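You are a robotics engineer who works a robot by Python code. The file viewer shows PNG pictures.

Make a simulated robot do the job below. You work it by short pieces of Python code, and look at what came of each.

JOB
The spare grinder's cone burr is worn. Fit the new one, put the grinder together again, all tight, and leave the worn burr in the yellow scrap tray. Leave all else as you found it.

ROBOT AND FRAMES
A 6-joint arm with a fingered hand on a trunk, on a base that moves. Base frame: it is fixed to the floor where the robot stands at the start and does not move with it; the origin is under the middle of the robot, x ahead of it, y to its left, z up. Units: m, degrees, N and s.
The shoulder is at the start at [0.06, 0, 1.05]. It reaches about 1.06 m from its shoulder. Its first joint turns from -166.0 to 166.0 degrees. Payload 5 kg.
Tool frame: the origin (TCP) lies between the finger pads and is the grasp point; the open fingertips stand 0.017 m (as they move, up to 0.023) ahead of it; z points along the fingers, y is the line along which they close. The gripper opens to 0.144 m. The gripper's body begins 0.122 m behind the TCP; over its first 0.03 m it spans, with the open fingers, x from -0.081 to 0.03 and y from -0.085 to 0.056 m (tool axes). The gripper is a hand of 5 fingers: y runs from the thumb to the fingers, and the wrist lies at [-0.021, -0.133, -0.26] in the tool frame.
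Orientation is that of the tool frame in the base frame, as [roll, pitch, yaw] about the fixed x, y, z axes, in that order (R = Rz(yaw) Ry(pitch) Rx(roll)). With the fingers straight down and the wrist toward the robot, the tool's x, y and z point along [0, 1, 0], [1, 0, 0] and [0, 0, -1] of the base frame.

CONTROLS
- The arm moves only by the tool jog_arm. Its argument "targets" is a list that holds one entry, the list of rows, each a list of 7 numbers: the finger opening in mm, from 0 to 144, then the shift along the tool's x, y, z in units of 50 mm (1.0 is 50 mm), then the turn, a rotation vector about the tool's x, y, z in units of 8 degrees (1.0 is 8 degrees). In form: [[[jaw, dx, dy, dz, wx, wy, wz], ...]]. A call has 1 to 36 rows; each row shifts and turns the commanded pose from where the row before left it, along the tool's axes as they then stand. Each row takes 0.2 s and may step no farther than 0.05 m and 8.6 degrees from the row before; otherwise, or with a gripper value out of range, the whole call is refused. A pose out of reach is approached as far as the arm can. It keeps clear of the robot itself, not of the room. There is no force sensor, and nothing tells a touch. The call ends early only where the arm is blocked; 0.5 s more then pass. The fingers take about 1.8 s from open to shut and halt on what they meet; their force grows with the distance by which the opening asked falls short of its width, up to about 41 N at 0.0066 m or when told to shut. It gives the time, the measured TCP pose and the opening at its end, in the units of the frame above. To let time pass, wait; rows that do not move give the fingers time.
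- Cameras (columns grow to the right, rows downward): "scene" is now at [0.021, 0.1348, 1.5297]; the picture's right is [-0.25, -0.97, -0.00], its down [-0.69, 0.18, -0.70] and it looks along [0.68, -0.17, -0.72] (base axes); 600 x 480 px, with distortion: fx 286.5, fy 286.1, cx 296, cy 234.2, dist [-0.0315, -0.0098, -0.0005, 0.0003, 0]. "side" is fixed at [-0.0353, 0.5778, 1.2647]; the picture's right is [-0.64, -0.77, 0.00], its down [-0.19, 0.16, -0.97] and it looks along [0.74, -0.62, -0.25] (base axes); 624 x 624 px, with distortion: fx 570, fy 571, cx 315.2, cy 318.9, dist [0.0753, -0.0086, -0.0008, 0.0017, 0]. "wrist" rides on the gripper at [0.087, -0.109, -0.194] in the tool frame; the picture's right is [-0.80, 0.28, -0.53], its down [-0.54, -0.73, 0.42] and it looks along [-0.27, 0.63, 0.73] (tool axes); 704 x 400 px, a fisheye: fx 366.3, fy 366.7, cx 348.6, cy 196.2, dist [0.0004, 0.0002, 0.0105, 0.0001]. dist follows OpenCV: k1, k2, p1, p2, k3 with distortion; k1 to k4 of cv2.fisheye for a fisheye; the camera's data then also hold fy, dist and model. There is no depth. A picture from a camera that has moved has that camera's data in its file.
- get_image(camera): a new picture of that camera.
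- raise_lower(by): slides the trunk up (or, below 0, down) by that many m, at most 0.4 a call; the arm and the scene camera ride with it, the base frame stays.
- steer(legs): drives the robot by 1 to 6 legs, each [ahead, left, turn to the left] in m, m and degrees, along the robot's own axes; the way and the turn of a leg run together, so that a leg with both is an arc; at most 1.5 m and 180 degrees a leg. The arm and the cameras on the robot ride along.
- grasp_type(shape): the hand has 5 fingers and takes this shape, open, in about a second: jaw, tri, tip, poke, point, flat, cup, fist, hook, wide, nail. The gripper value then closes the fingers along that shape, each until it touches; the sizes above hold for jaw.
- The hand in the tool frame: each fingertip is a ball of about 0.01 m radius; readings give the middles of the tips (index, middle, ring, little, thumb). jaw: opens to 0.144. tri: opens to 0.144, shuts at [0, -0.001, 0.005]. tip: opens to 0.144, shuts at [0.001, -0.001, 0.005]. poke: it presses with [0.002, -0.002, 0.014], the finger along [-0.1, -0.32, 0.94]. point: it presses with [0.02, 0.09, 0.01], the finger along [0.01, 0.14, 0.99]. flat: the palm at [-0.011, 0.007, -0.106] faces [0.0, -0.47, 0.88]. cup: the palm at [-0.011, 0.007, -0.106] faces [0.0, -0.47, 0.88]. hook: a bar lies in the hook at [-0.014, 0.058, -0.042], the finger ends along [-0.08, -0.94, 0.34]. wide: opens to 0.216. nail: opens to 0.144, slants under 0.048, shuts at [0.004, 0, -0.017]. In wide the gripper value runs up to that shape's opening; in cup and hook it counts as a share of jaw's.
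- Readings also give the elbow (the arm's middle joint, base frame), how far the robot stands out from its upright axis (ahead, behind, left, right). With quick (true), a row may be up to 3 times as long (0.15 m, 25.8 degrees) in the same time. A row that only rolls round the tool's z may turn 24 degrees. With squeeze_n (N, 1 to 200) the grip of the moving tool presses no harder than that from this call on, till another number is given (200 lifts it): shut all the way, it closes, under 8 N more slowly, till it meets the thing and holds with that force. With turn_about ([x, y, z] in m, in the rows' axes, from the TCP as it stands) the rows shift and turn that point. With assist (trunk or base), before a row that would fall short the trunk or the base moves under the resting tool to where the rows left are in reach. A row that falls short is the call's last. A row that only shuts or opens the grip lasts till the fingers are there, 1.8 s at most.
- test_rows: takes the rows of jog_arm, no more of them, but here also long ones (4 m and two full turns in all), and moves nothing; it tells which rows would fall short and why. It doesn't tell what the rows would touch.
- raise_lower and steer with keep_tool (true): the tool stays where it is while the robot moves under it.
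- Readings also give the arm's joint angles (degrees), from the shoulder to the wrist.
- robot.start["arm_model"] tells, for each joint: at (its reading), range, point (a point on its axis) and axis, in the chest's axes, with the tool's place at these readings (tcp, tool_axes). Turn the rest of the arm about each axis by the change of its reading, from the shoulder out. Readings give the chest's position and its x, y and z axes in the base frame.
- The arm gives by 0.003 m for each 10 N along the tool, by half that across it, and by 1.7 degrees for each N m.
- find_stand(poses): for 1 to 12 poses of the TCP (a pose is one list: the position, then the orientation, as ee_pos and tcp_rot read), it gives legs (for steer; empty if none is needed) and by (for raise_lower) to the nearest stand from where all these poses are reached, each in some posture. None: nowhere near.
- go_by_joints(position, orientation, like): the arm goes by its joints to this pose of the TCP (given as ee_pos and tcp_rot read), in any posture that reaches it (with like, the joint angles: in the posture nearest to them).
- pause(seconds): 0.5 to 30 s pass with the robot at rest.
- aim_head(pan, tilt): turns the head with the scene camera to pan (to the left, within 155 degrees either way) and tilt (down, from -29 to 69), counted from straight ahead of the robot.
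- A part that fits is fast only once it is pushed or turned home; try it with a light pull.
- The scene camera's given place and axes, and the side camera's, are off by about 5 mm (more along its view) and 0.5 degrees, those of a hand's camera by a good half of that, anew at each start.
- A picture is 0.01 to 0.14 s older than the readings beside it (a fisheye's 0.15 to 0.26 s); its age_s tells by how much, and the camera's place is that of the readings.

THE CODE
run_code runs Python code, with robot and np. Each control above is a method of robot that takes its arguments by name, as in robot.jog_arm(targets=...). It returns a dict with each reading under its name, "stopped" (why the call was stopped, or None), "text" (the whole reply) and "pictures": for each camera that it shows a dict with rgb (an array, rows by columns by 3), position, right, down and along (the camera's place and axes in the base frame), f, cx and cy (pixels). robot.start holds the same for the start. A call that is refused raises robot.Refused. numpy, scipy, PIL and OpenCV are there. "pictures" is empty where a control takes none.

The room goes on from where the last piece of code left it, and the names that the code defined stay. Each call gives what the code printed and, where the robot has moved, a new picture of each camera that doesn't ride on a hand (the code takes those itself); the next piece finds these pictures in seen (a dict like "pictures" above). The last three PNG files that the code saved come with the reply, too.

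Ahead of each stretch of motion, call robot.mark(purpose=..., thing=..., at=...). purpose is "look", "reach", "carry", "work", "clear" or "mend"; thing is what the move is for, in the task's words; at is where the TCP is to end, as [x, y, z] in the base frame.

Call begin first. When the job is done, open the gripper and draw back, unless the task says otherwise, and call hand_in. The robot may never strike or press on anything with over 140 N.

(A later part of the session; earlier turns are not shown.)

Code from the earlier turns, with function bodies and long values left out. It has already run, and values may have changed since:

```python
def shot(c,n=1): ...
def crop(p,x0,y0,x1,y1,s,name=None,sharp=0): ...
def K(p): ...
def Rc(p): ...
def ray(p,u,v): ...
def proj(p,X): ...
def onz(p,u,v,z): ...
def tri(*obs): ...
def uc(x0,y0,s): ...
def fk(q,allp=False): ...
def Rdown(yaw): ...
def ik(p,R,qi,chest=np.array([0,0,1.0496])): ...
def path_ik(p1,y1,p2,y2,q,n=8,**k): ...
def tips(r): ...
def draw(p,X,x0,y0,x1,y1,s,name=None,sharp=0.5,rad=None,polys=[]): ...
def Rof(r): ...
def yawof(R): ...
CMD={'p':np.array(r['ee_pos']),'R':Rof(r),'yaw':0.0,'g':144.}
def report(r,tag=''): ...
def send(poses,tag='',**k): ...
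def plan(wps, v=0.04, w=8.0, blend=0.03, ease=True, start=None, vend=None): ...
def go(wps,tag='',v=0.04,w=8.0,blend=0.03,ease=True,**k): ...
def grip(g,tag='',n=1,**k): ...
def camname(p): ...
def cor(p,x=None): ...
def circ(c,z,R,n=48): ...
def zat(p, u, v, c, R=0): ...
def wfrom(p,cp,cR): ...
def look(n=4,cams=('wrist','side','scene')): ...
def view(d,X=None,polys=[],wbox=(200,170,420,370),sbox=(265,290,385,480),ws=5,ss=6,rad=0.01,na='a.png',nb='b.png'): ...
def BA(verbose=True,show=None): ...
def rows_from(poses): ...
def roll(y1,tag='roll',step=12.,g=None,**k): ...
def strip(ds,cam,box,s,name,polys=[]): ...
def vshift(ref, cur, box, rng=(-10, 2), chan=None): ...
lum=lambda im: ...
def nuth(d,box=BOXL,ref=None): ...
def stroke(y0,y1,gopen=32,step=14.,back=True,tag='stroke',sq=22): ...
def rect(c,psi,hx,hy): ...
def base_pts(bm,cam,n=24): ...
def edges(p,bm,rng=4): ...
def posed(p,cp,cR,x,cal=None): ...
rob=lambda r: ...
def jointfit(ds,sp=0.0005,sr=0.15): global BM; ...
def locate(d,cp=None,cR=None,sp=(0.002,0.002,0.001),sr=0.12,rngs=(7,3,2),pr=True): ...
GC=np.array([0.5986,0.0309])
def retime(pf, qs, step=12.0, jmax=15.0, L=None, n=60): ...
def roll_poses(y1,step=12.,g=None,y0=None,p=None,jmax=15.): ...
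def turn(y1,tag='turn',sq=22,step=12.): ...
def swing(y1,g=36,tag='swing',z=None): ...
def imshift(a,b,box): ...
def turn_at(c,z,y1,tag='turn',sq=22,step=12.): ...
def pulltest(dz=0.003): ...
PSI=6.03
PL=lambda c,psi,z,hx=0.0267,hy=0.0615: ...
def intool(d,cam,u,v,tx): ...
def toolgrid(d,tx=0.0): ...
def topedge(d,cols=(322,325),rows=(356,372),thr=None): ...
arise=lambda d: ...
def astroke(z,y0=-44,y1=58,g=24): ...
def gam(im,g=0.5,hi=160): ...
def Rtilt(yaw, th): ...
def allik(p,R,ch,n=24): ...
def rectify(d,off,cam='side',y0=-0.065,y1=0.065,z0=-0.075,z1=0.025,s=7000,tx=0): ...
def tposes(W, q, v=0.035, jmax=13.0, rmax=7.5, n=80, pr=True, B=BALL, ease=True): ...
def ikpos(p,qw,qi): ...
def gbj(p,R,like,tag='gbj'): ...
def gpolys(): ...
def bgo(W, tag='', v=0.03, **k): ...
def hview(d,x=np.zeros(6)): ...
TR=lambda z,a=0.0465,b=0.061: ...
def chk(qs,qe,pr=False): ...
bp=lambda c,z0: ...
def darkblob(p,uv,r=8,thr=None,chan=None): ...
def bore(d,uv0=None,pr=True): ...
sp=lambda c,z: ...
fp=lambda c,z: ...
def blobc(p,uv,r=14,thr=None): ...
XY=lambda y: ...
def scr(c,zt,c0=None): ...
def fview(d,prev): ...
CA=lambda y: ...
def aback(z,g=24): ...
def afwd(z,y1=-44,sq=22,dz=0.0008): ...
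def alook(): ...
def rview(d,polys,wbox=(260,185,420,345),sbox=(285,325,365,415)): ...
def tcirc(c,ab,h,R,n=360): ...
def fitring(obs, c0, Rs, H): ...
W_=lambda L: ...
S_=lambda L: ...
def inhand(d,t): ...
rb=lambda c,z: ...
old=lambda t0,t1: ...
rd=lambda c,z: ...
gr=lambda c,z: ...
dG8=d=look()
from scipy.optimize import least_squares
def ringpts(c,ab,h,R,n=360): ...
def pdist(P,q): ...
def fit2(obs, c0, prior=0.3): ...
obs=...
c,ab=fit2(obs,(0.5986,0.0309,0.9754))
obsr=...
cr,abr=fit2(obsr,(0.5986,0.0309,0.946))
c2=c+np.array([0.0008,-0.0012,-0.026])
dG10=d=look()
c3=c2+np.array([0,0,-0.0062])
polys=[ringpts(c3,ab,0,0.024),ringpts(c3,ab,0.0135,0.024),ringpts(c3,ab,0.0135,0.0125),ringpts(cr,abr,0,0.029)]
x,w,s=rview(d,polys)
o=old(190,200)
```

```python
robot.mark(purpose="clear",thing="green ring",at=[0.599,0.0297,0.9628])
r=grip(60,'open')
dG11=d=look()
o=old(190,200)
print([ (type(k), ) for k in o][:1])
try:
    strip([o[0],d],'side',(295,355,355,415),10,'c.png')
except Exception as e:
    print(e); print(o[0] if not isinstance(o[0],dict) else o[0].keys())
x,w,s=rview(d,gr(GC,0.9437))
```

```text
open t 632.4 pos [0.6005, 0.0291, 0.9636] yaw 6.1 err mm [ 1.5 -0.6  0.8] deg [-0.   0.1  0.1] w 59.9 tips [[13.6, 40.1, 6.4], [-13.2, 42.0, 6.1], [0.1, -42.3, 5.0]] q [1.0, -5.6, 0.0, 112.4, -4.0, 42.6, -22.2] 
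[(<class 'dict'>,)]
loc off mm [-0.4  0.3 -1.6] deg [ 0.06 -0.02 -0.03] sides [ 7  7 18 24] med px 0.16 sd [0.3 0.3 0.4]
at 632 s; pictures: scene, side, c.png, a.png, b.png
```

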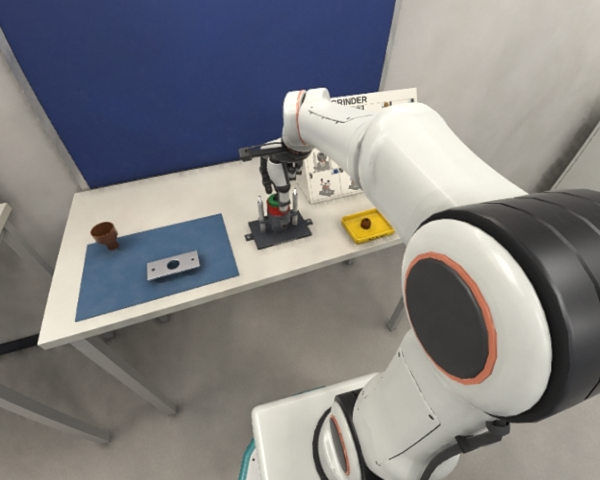

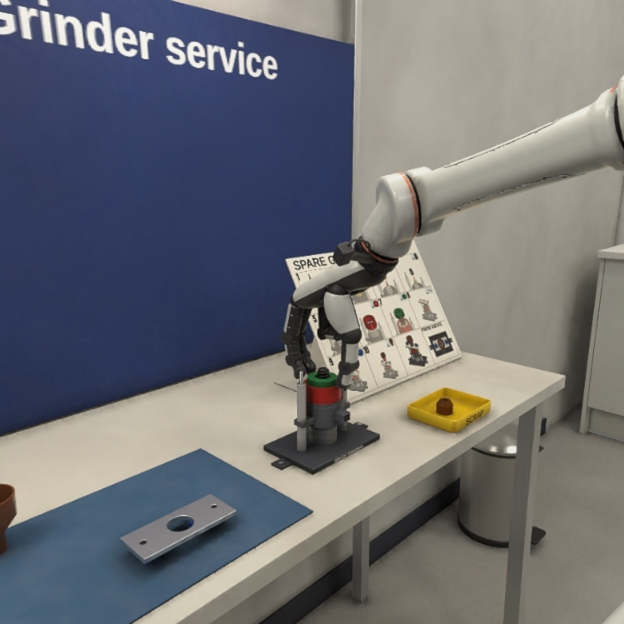

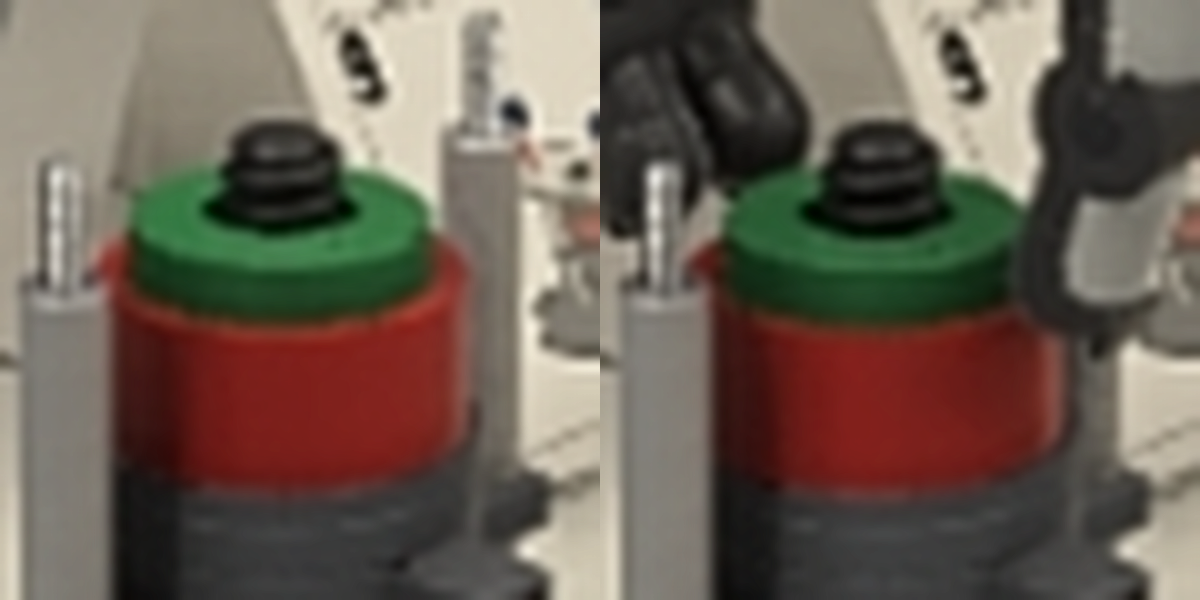

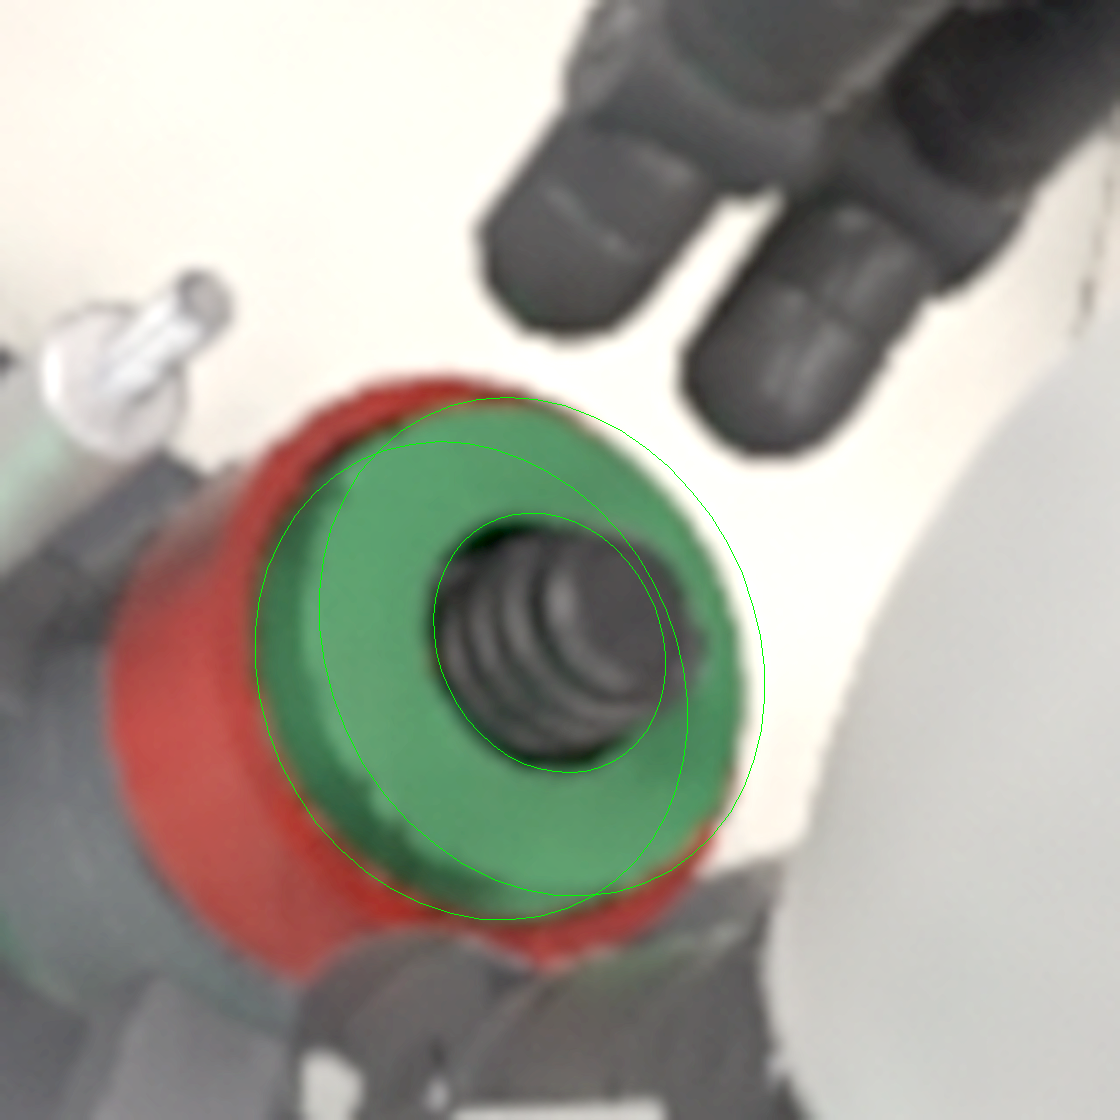

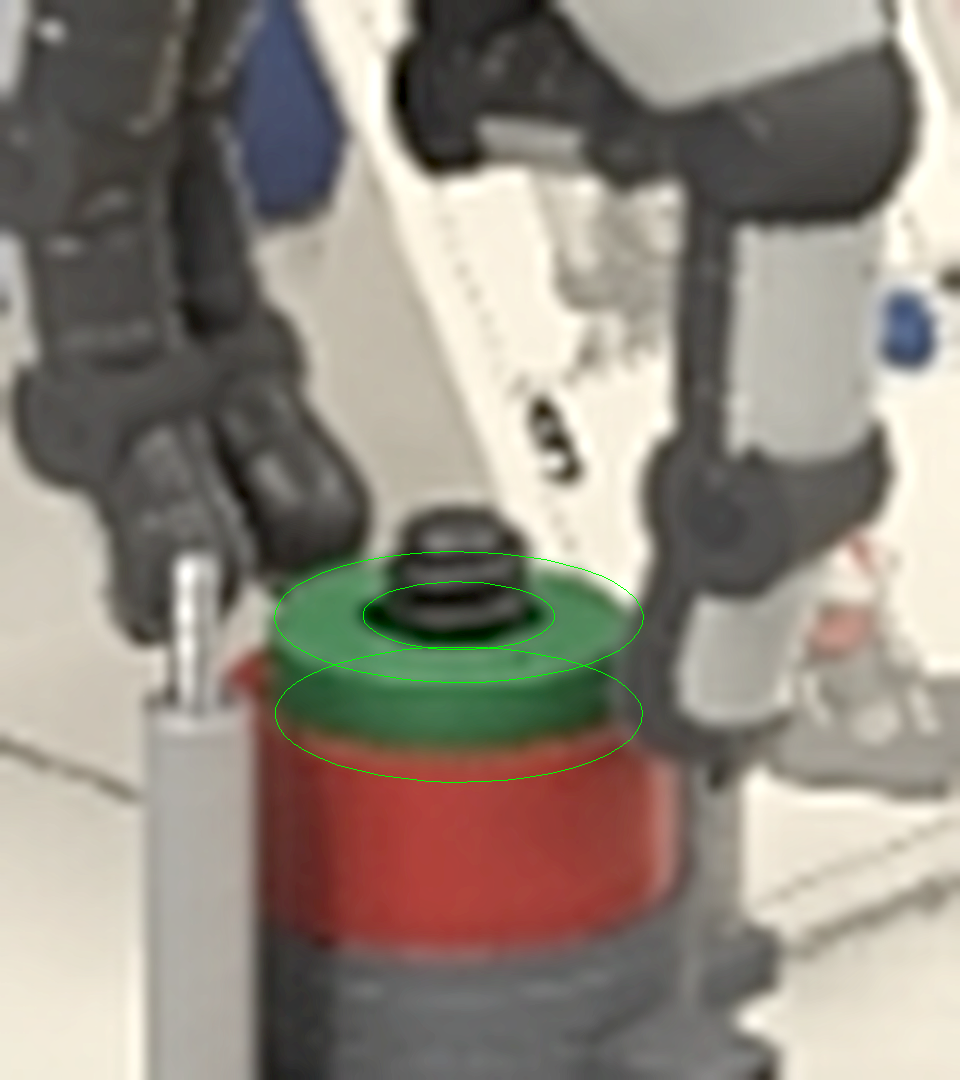

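```python
robot.mark(purpose="reach",thing="plate",at=[0.522,0.3181,0.865])
PPa=np.array([0.5215,0.3184])
r=go([((0.5990,0.0297,1.025),PSI,64),((0.56,0.19,1.01),PSI,76),((PPa[0],PPa[1],0.93),PSI,76),((PPa[0],PPa[1],0.892),PSI,76)],'to plate')
dP1=d=look()
x,w,s=rview(d,PL(PPa,PSI,0.862),wbox=(220,150,460,390),sbox=(110,480,250,580))
draw(w,np.zeros((0,3)),220,150,460,390,4,'a.png',polys=PL(PPa,PSI,0.862))
draw(s,np.zeros((0,3)),110,480,250,580,8,'b.png',polys=PL(PPa,PSI,0.862))
strip([o[0],d],'side',(295,355,355,415),10,'c.png')
```

```text
to plate t 635.3 pos [0.523, 0.3162, 0.8901] yaw 6.1 err mm [ 1.5 -2.2 -1.9] deg [-0.   0.1  0.1] w 74.5 tips [[12.8, 46.4, 6.0], [-11.9, 47.9, 5.4], [1.1, -48.5, 5.0]] q [-40.2, 1.7, 0.0, 115.0, -45.6, 42.4, 46.5] 
loc off mm [-2.2  1.1 -0.8] deg [ 0.05  0.02 -0.03] sides [0 5 9 3] med px 0.07 sd [0.7 0.9 0.7]
at 635 s; pictures: scene, side, a.png, b.png, c.png
```

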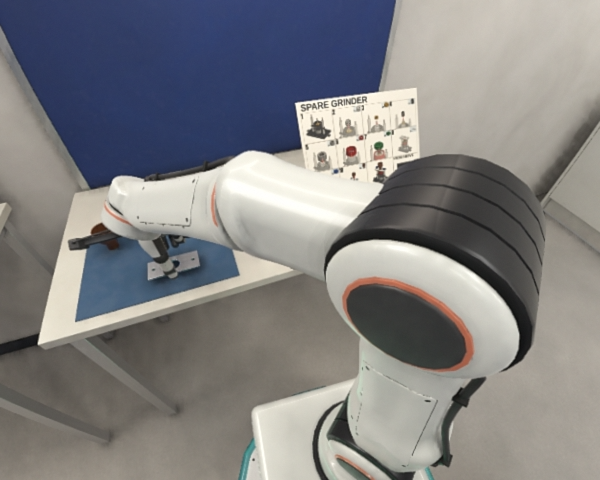

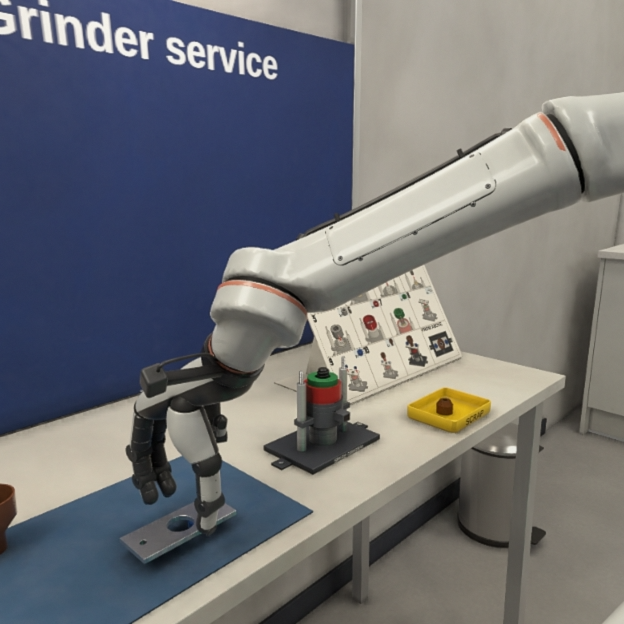

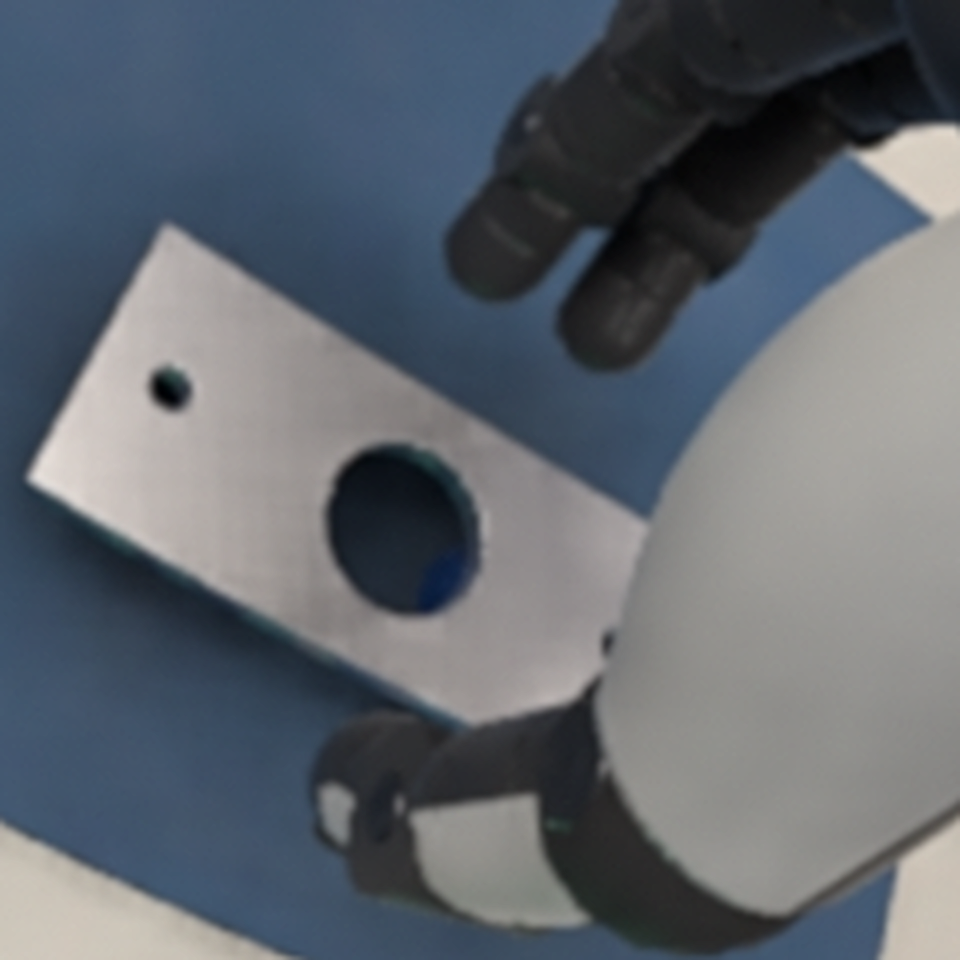

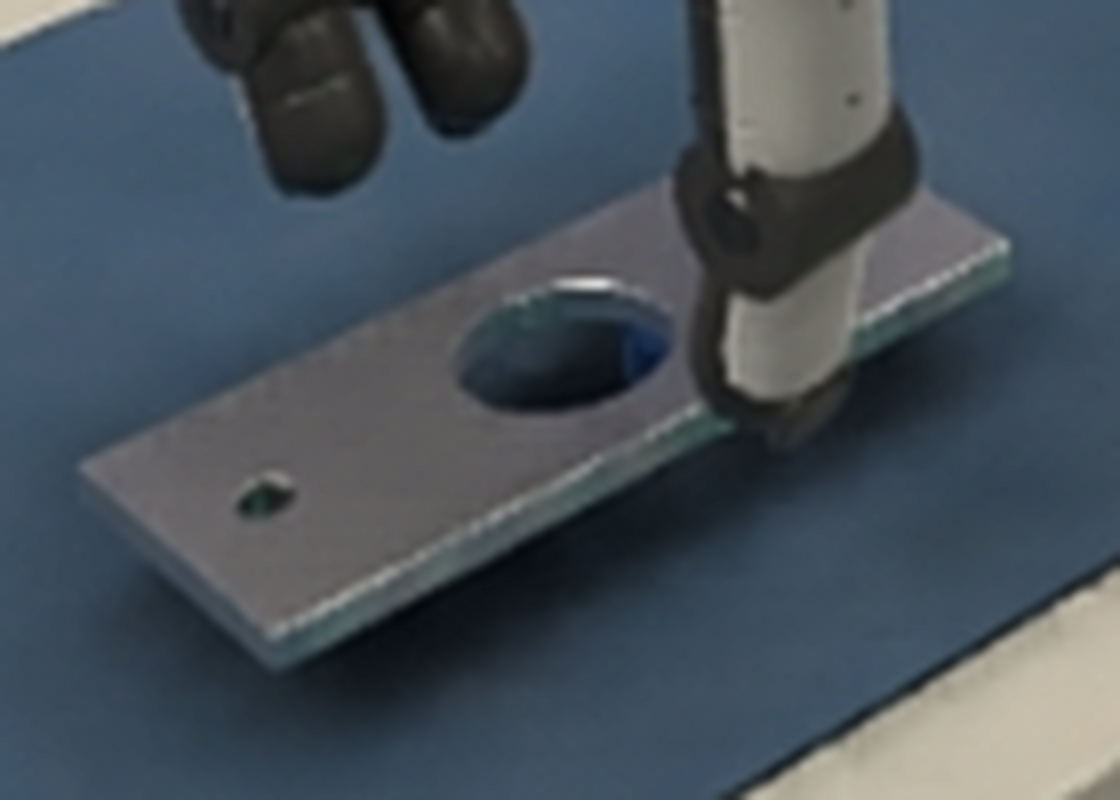

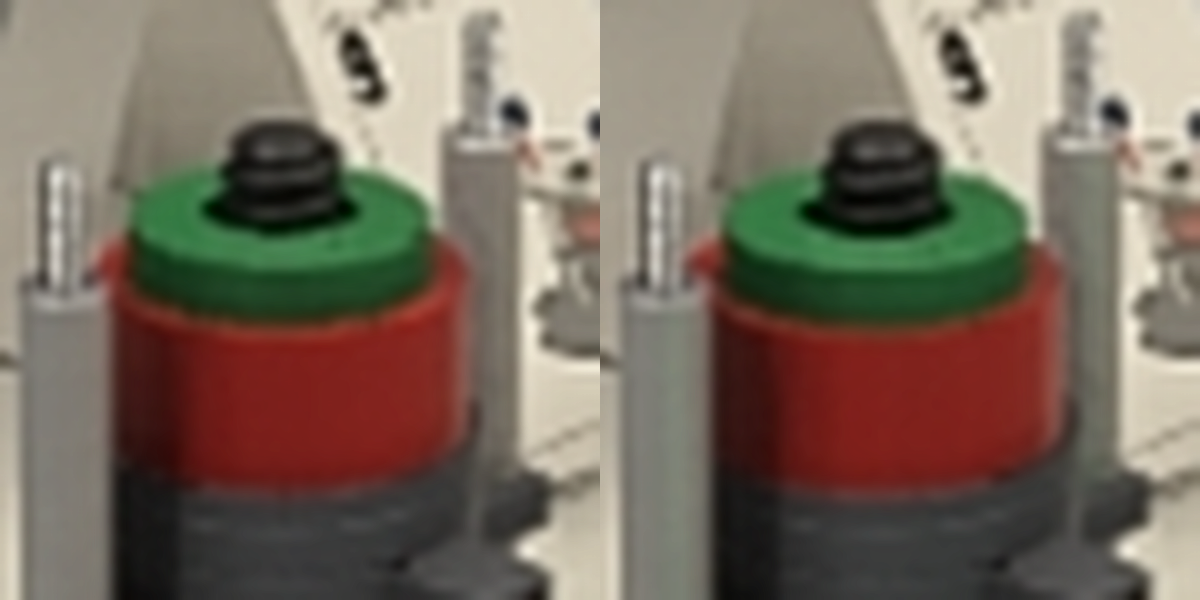

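```python
from scipy.spatial.transform import Rotation as Rot
HX,HY,HS=0.0267,0.0615,0.0477
def plR(v): return Rot.from_euler('xyz',[v[4],v[5],v[3]],degrees=True).as_matrix()
def plpt(v,q): return np.array(v[:3])+np.atleast_2d(q)@plR(v).T
def plpolys(v,bottom=True):
    t=np.linspace(0,2*np.pi,60)
    def dense(P):
        P=np.array(P,float); return np.concatenate([np.linspace(P[i],P[i+1],15) for i in range(len(P)-1)])
    rect=dense([[HX,HY,0],[-HX,HY,0],[-HX,-HY,0],[HX,-HY,0],[HX,HY,0]])
    cc=lambda y,R:np.c_[R*np.cos(t),y+R*np.sin(t),0*t]
    L=[rect,cc(0,0.0155),cc(HS,0.004),cc(-HS,0.004)]
    if bottom: L.append(rect+[0,0,-0.005])
    return [plpt(v,q) for q in L]
def fitpl(obs,v0,tp=0.3):
    def res(u):
        v=np.r_[np.array(v0[:3])+u[:3]*1e-3,np.array(v0[3:])+u[3:]]
        out=[]
        for cam,q,px in obs:
            out+=list(np.asarray(proj(cam,plpt(v,q)))[0]-np.array(px))
        return np.r_[out,u[4:]*tp]
    f=least_squares(res,np.zeros(6))
    v=np.r_[np.array(v0[:3])+f.x[:3]*1e-3,np.array(v0[3:])+f.x[3:]]
    print('plate',np.round(v[:3],4),np.round(v[3:],2),'res',np.round(f.fun,1))
    return v
uw=uc(220,150,4); us=uc(110,480,8)
def mk(w,s): return [(w,(HX,HY,0),uw(165,221)),(w,(-HX,HY,0),uw(27,478)),(w,(0,HS,0),uw(170,388)),(w,(0,0,0),uw(403,528)),
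     (s,(HX,HY,0),us(78,468)),(s,(-HX,HY,0),us(272,643)),(s,(-HX,-HY,0),us(1008,243)),(s,(0,HS,0),us(265,495)),(s,(0,0,0),us(567,345))]
v0=[PPa[0],PPa[1],0.862,PSI,0,0]
v1=fitpl(mk(w,s),v0)
w0=posed(dP1['wrist'],CMD['p'],CMD['R'],np.zeros(6))
v2=fitpl(mk(w0,s),v0)
v3=fitpl(mk(w0,s)[:4],v0,tp=3)
v4=fitpl(mk(w0,s)[4:],v0,tp=3)
draw(w,np.zeros((0,3)),220,150,460,390,4,'a.png',polys=plpolys(v1))
draw(s,np.zeros((0,3)),110,480,250,580,8,'b.png',polys=plpolys(v1))
```

```text
plate [0.5182 0.322  0.8686] [5.83 0.35 0.44] res [ 0.7  0.8  0.1  1.   0.4  0.7  1.5  1.3 -1.8 -0.3 -1.6 -0.6 -0.6  0.1 -1.6  0.8 -1.7  0.5  0.1  0.1]
plate [0.5217 0.3205 0.8664] [ 5.65 -0.06 -0.32] res [ 0.9  1.4  0.3  0.8  0.3  0.9  0.8  1.1 -1.5 -0.7 -1.6 -0.5 -1.  -0.  -1.5  0.7 -1.9  0.3 -0.  -0.1]
plate [0.5222 0.3213 0.8666] [ 5.93  0.03 -0.01] res [ 0.1  0.4 -0.1 -0.1 -0.3 -0.2  0.3 -0.1  0.1 -0. ]
plate [0.5205 0.3194 0.8665] [ 5.85 -0.02 -0.01] res [-0.  -0.4  0.1 -0.5  0.3 -0.1  0.   0.8 -0.4  0.3 -0.1 -0. ]
at 635 s; pictures: a.png, b.png
```

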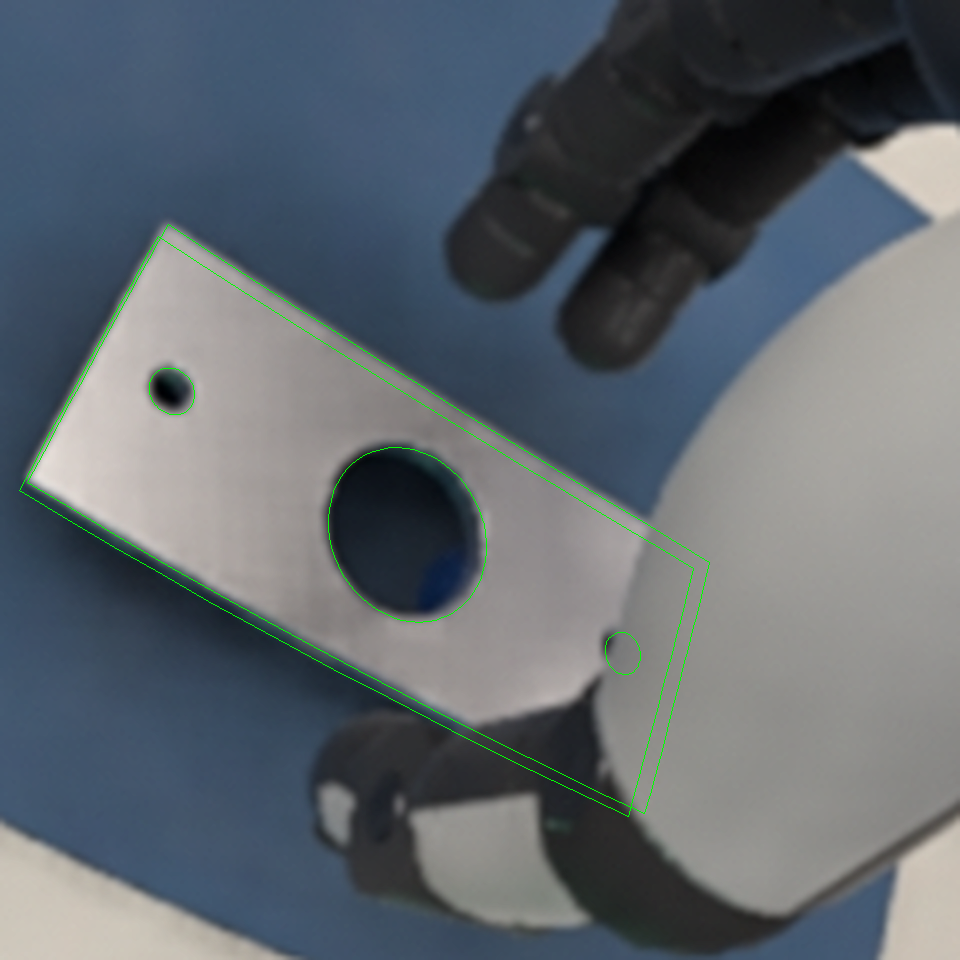

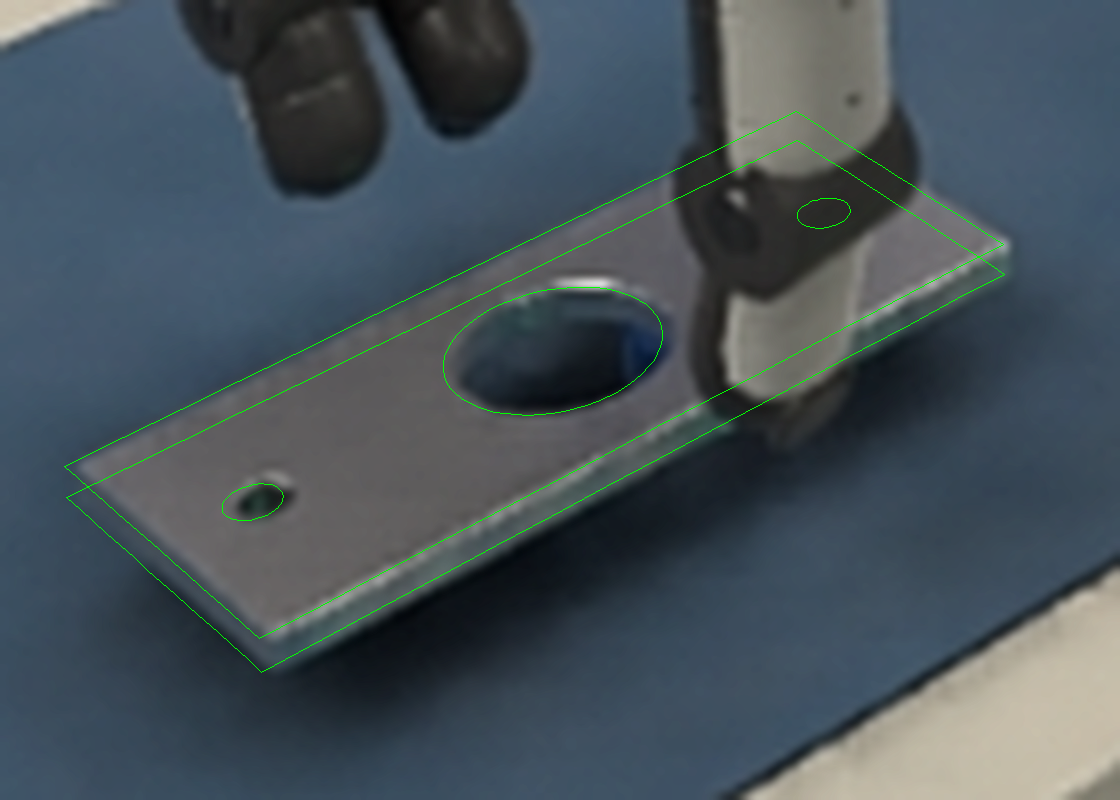

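```python
oo=old(183,196)
for k in oo: print({a:(b if a not in('wrist','side','scene') else 'pic') for a,b in k.items()})
```

```text
rray([[-0.105 ,  0.9945,  0.    ],
       [ 0.9945,  0.105 ,  0.    ],
       [ 0.    ,  0.    , -1.    ]]), 'yaw': array(6.03), 'g': array(78.)}, 'tips': array([[ 0.6462,  0.0494,  0.9985],
       [ 0.6487,  0.0238,  0.9992],
       [ 0.592 , -0.0048,  1.0841],
       [ 0.5928, -0.0227,  1.0924],
       [ 0.5488,  0.0252,  1.0009]])}
{'wrist': 'pic', 'side': 'pic', 'scene': 'pic', 'r': {'stopped': None, 'text': "time_s: 186.7\nee_pos: [0.6007, 0.0315, 0.9664]\ntcp_rot: [179.8, 0.3, 96.0]\ngrip_width: 0.0485\nshape: tri\nfingertips: [[0.0127, 0.0336, 0.0049], [-0.0126, 0.0341, 0.005], [-0.0345, -0.0103, -0.0858], [-0.0503, -0.0108, -0.0959], [-0.0001, -0.0358, 0.004]]\njoint angles: [0.6, -5.9, 0.0, 112.2, -4.9, 42.8, -21.5]\nelbow: [0.0661, -0.0012, 1.3052]\njoints allow a turn about the tool's z of: [140.0, -110.0]\ntrunk travel left (down, up): [-0.359, 0.231]\nrobot x, y, heading: [0.0018, 0.0036, 0.0]\nstands out: [0.688, 0.319, 0.319, 0.319]\nchest position: [0.0025, 0.0004, 0.9499]\nchest axes: [[1.0, 0.0003, -0.0007], [-0.0003, 1.0, -0.0004], [0.0007, 0.0004, 1.0]]\nhead pan, tilt: [-14.4, 45.6]", 'time_s': 186.7, 'ee_pos': [0.6007, 0.0315, 0.9664], 'tcp_rot': [179.8, 0.3, 96.0], 'grip_width': 0.0485, 'shape': 'tri', 'fingertips': [[0.0127, 0.0336, 0.0049], [-0.0126, 0.0341, 0.005], [-0.0345, -0.0103, -0.0858], [-0.0503, -0.0108, -0.0959], [-0.0001, -0.0358, 0.004]], 'joint angles': [0.6, -5.9, 0.0, 112.2, -4.9, 42.8, -21.5], 'elbow': [0.0661, -0.0012, 1.3052], "joints allow a turn about the tool's z of": [140.0, -110.0], 'trunk travel left (down, up)': [-0.359, 0.231], 'robot x, y, heading': [0.0018, 0.0036, 0.0], 'stands out': [0.688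, 0.319, 0.319, 0.319], 'chest position': [0.0025, 0.0004, 0.9499], 'chest axes': [[1.0, 0.0003, -0.0007], [-0.0003, 1.0, -0.0004], [0.0007, 0.0004, 1.0]], 'head pan, tilt': [-14.4, 45.6], 'pictures': {}}, 'cmd': {'p': array([0.5986, 0.0294, 0.9662]), 'R': array([[-0.105 ,  0.9945,  0.    ],
       [ 0.9945,  0.105 ,  0.    ],
       [ 0.    ,  0.    , -1.    ]]), 'yaw': array(6.03), 'g': array(0)}, 'tips': array([[ 0.6307,  0.0456,  0.9613],
       [ 0.6338,  0.0205,  0.9612],
       [ 0.592 , -0.006 ,  1.052 ],
       [ 0.5931, -0.0218,  1.0621],
       [ 0.563 ,  0.0255,  0.9622]])}
{'wrist': 'pic', 'side': 'pic', 'scene': 'pic', 'r': {'stopped': None, 'text': "time_s: 188.1\nee_pos: [0.5999, 0.0306, 0.9762]\ntcp_rot: [179.8, 0.3, 96.1]\ngrip_width: 0.0485\nshape: tri\nfingertips: [[0.0127, 0.0336, 0.0049], [-0.0126, 0.0341, 0.005], [-0.0345, -0.0063, -0.0929], [-0.0519, -0.0075, -0.0997], [0.0014, -0.0366, 0.0042]]\njoint angles: [0.7, -6.2, 0.0, 111.4, -5.3, 44.1, -21.9]\nelbow: [0.064, -0.0022, 1.3027]\njoints allow a turn about the tool's z of: [140.0, -110.0]\ntrunk travel left (down, up): [-0.359, 0.231]\nrobot x, y, heading: [0.0018, 0.0037, 0.0]\nstands out: [0.688, 0.319, 0.319, 0.319]\nchest position: [0.0027, 0.0006, 0.9499]\nchest axes: [[1.0, 0.0004, -0.0008], [-0.0004, 1.0, -0.0005], [0.0008, 0.0005, 1.0]]\nhead pan, tilt: [-14.4, 45.6]", 'time_s': 188.1, 'ee_pos': [0.5999, 0.0306, 0.9762], 'tcp_rot': [179.8, 0.3, 96.1], 'grip_width': 0.0485, 'shape': 'tri', 'fingertips': [[0.0127, 0.0336, 0.0049], [-0.0126, 0.0341, 0.005], [-0.0345, -0.0063, -0.0929], [-0.0519, -0.0075, -0.0997], [0.0014, -0.0366, 0.0042]], 'joint angles': [0.7, -6.2, 0.0, 111.4, -5.3, 44.1, -21.9], 'elbow': [0.064, -0.0022, 1.3027], "joints allow a turn about the tool's z of": [140.0,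 -110.0], 'trunk travel left (down, up)': [-0.359, 0.231], 'robot x, y, heading': [0.0018, 0.0037, 0.0], 'stands out': [0.688, 0.319, 0.319, 0.319], 'chest position': [0.0027, 0.0006, 0.9499], 'chest axes': [[1.0, 0.0004, -0.0008], [-0.0004, 1.0, -0.0005], [0.0008, 0.0005, 1.0]], 'head pan, tilt': [-14.4, 45.6], 'pictures': {}}, 'cmd': {'p': array([0.5986, 0.0294, 0.9742]), 'R': array([[-0.105 ,  0.9945,  0.    ],
       [ 0.9945,  0.105 ,  0.    ],
       [ 0.    ,  0.    , -1.    ]]), 'yaw': array(6.03), 'g': array(0.)}, 'tips': array([[ 0.6307,  0.0456,  0.9693],
       [ 0.6338,  0.0205,  0.9692],
       [ 0.596 , -0.0056,  1.0671],
       [ 0.5966, -0.023 ,  1.0739],
       [ 0.5621,  0.0269,  0.97  ]])}
{'wrist': 'pic', 'side': 'pic', 'scene': 'pic', 'r': {'stopped': None, 'text': "time_s: 192.7\nee_pos: [0.5241, 0.3237, 0.8757]\ntcp_rot: [179.9, 0.3, 96.0]\ngrip_width: 0.0485\nshape: tri\nfingertips: [[0.0123, 0.0334, 0.0051], [-0.012, 0.0334, 0.0044], [-0.0345, -0.0063, -0.0929], [-0.0519, -0.0075, -0.0997], [0.0014, -0.0366, 0.0042]]\njoint angles: [-40.9, 3.5, 0.0, 115.5, -47.8, 40.8, 50.2]\nelbow: [0.1058, 0.041, 1.3015]\njoints allow a turn about the tool's z of: [200.0, -20.0]\ntrunk travel left (down, up): [-0.359, 0.231]\nrobot x, y, heading: [0.0018, 0.0036, 0.0]\nstands out: [0.612, 0.319, 0.414, 0.319]\nchest position: [0.002, 0.0014, 0.9486]\nchest axes: [[1.0, 0.0004, -0.0006], [-0.0004, 1.0, -0.0012], [0.0006, 0.0012, 1.0]]\nhead pan, tilt: [-14.4, 45.6]", 'time_s': 192.7, 'ee_pos': [0.5241, 0.3237, 0.8757], 'tcp_rot': [179.9, 0.3, 96.0], 'grip_width': 0.0485, 'shape': 'tri', 'fingertips': [[0.0123, 0.0334, 0.0051], [-0.012, 0.0334, 0.0044], [-0.0345, -0.0063, -0.0929], [-0.0519, -0.0075, -0.0997], [0.0014, -0.0366, 0.0042]], 'joint angles': [-40.9,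 3.5, 0.0, 115.5, -47.8, 40.8, 50.2], 'elbow': [0.1058, 0.041, 1.3015], "joints allow a turn about the tool's z of": [200.0, -20.0], 'trunk travel left (down, up)': [-0.359, 0.231], 'robot x, y, heading': [0.0018, 0.0036, 0.0], 'stands out': [0.612, 0.319, 0.414, 0.319], 'chest position': [0.002, 0.0014, 0.9486], 'chest axes': [[1.0, 0.0004, -0.0006], [-0.0004, 1.0, -0.0012], [0.0006, 0.0012, 1.0]], 'head pan, tilt': [-14.4, 45.6], 'pictures': {}}, 'cmd': {'p': array([0.5232, 0.3211, 0.875 ]), 'R': array([[-0.105 ,  0.9945,  0.    ],
       [ 0.9945,  0.105 ,  0.    ],
       [ 0.    ,  0.    , -1.    ]]), 'yaw': array(6.03), 'g': array(0.)}, 'tips': array([[0.5551, 0.3369, 0.8699],
       [0.5577, 0.3127, 0.8706],
       [0.5205, 0.2861, 0.9679],
       [0.5212, 0.2687, 0.9747],
       [0.4866, 0.3187, 0.8708]])}
{'wrist': 'pic', 'side': 'pic', 'scene': 'pic', 'r': {'stopped': None, 'text': "time_s: 195.6\nee_pos: [0.5238, 0.3211, 0.8651]\ntcp_rot: [179.9, 0.3, 96.0]\ngrip_width: 0.072\nshape: tri\nfingertips: [[0.0112, 0.0459, 0.0043], [-0.0118, 0.0461, 0.0062], [-0.0353, -0.0113, -0.08], [-0.0506, -0.0111, -0.0888], [0.0007, -0.0469, 0.0044]]\njoint angles: [-40.7, 4.0, 0.0, 116.3, -48.5, 39.5, 51.8]\nelbow: [0.1109, 0.041, 1.2988]\njoints allow a turn about the tool's z of: [200.0, -10.0]\ntrunk travel left (down, up): [-0.359, 0.231]\nrobot x, y, heading: [0.0018, 0.0036, 0.0]\nstands out: [0.62, 0.319, 0.413, 0.319]\nchest position: [0.0019, 0.0014, 0.9486]\nchest axes: [[1.0, 0.0003, -0.0006], [-0.0003, 1.0, -0.0012], [0.0006, 0.0012, 1.0]]\nhead pan, tilt: [-14.4, 45.6]", 'time_s': 195.6, 'ee_pos': [0.5238, 0.3211, 0.8651], 'tcp_rot': [179.9, 0.3, 96.0], 'grip_width': 0.072, 'shape': 'tri', 'fingertips': [[0.0112, 0.0459, 0.0043], [-0.0118, 0.0461, 0.0062], [-0.0353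, -0.0113, -0.08], [-0.0506, -0.0111, -0.0888], [0.0007, -0.0469, 0.0044]], 'joint angles': [-40.7, 4.0, 0.0, 116.3, -48.5, 39.5, 51.8], 'elbow': [0.1109, 0.041, 1.2988], "joints allow a turn about the tool's z of": [200.0, -10.0], 'trunk travel left (down, up)': [-0.359, 0.231], 'robot x, y, heading': [0.0018, 0.0036, 0.0], 'stands out': [0.62, 0.319, 0.413, 0.319], 'chest position': [0.0019, 0.0014, 0.9486], 'chest axes': [[1.0, 0.0003, -0.0006], [-0.0003, 1.0, -0.0012], [0.0006, 0.0012, 1.0]], 'head pan, tilt': [-14.4, 45.6], 'pictures': {}}, 'cmd': {'p': array([0.5232, 0.3211, 0.8648]), 'R': array([[-0.105 ,  0.9945,  0.    ],
       [ 0.9945,  0.105 ,  0.    ],
       [ 0.    ,  0.    , -1.    ]]), 'yaw': array(6.03), 'g': array(72)}, 'tips': array([[0.5677, 0.3371, 0.8605],
       [0.5703, 0.3142, 0.8586],
       [0.5157, 0.2848, 0.9448],
       [0.5175, 0.2696, 0.9536],
       [0.4765, 0.3169, 0.8604]])}
at 635 s; pictures: none, as the robot has not moved
```

```python
from PIL import Image
print([k['r']['time_s'] for k in oo])
vG=[GC[0],GC[1],0.9637,PSI,0,0]
ims=[]
for k in oo[:3]:
    xx=locate(k,cp=k['cmd']['p'],cR=k['cmd']['R'])
    ww=posed(k['wrist'],k['cmd']['p'],k['cmd']['R'],xx); k['wp']=ww
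draw(oo[0]['wp'],np.zeros((0,3)),200,150,460,390,4,'a.png',polys=plpolys(vG))
draw(oo[1]['wp'],np.zeros((0,3)),200,150,460,390,4,'b.png',polys=plpolys(vG))
draw(oo[2]['wp'],np.zeros((0,3)),200,150,460,390,4,'c.png',polys=plpolys(np.array(vG)+[0,0,0.008,0,0,0]))
```

```text
[183.5, 186.7, 188.1, 192.7, 195.6]
loc off mm [-0.3  0.9 -0.7] deg [ 0.03 -0.01  0.02] sides [ 5  4 17 24] med px 0.14 sd [0.4 0.4 0.5]
loc off mm [ 0.5  1.3 -1.4] deg [ 0.04 -0.01  0.  ] sides [ 7  5 17 23] med px 0.15 sd [0.3 0.3 0.4]
loc off mm [ 0.6  0.8 -1.4] deg [ 0.03 -0.01  0.03] sides [ 8  5 15 24] med px 0.14 sd [0.3 0.3 0.4]
at 635 s; pictures: a.png, b.png, c.png
```

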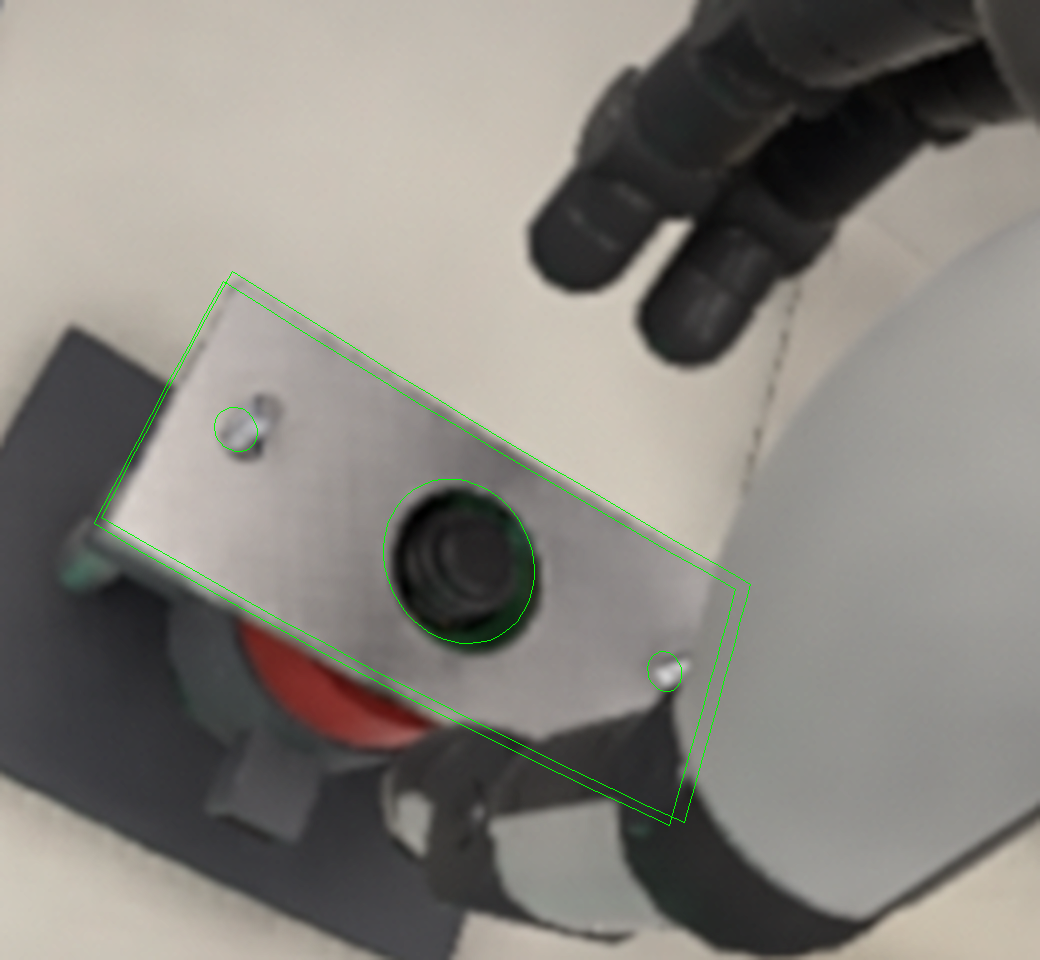

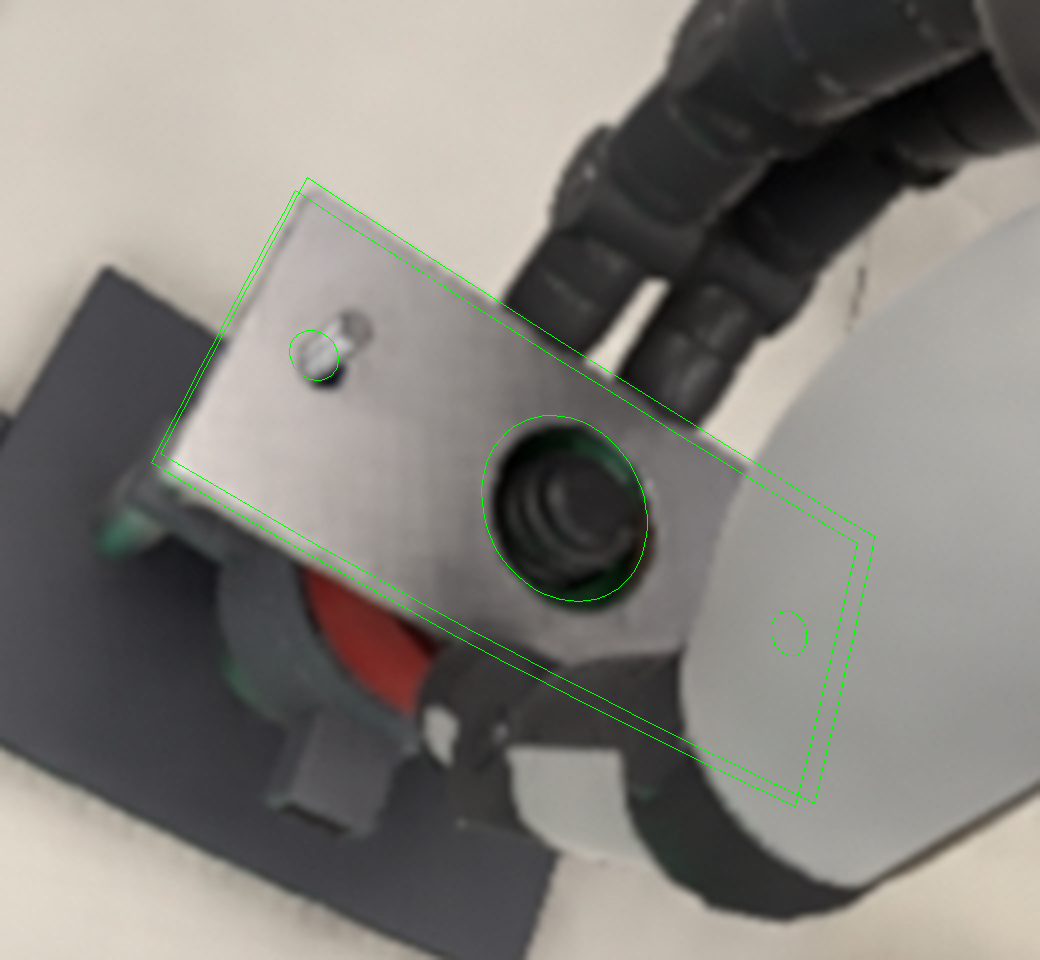

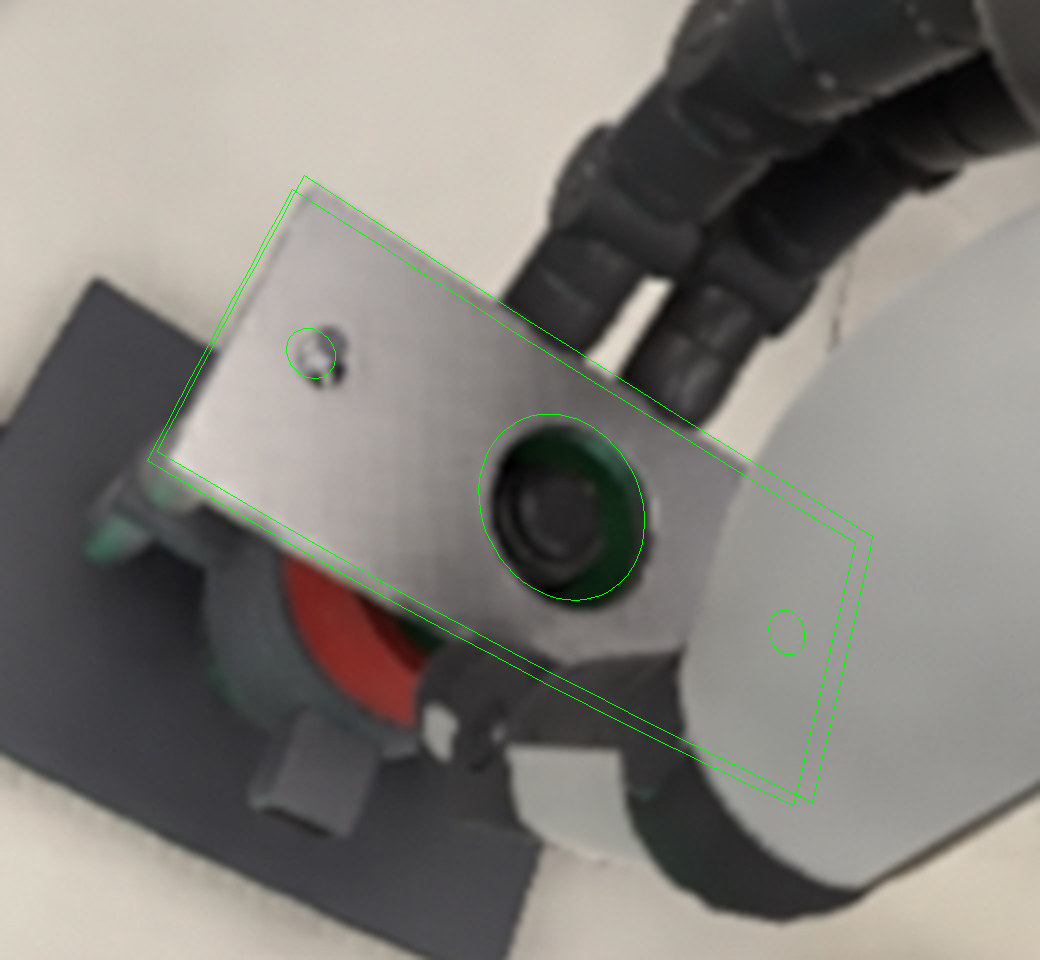

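```python
uw=uc(200,150,4)
def mkw(w,a,b,c,d): return [(w,(HX,HY,0),uw(*a)),(w,(-HX,HY,0),uw(*b)),(w,(0,HS,0),uw(*c)),(w,(0,0,0),uw(*d))]
va=fitpl(mkw(oo[0]['wp'],(234,283),(108,528),(243,437),(466,570)),vG,tp=3)
vb=fitpl(mkw(oo[1]['wp'],(310,189),(166,471),(322,364),(573,516)),vG,tp=3)
k=oo[1]; wc=posed(k['wrist'],k['cmd']['p'],k['cmd']['R'],np.zeros(6))
vb0=fitpl(mkw(wc,(310,189),(166,471),(322,364),(573,516)),vG,tp=3)
print('plate - tcp (old grip)',np.round((vb0[:3]-k['cmd']['p'])*1e3,1))
print('now, plate - tcp',np.round((v3[:3]-CMD['p'])*1e3,1))
print('target tcp',v3[:3]-(vb0[:3]-k['cmd']['p']), 'yaw',PSI+v3[3]-vb0[3])
k=oo[4]; draw(posed(k['wrist'],k['cmd']['p'],k['cmd']['R'],np.zeros(6)),np.zeros((0,3)),200,150,460,390,4,'a.png',polys=plpolys(v3))
```

```text
plate [0.5982 0.0289 0.9627] [ 6.28 -0.01  0.03] res [ 0.6 -0.4 -0.   0.1 -0.4  0.7 -0.1 -0.4 -0.   0.1]
plate [0.5977 0.0293 0.9643] [ 6.74  0.01 -0.01] res [-0.  -0.2  0.3 -0.5 -0.6  0.8  0.3 -0.   0.  -0. ]
plate [0.5972 0.0279 0.9657] [ 6.75  0.01 -0.01] res [-0.  -0.3  0.3 -0.5 -0.6  0.8  0.3 -0.   0.  -0. ]
plate - tcp (old grip) [-1.4 -1.5 -0.5]
now, plate - tcp [  0.7   2.9 -25.4]
target tcp [0.5236 0.3227 0.8671] yaw 5.21287209115315
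at 635 s; pictures: a.png
```

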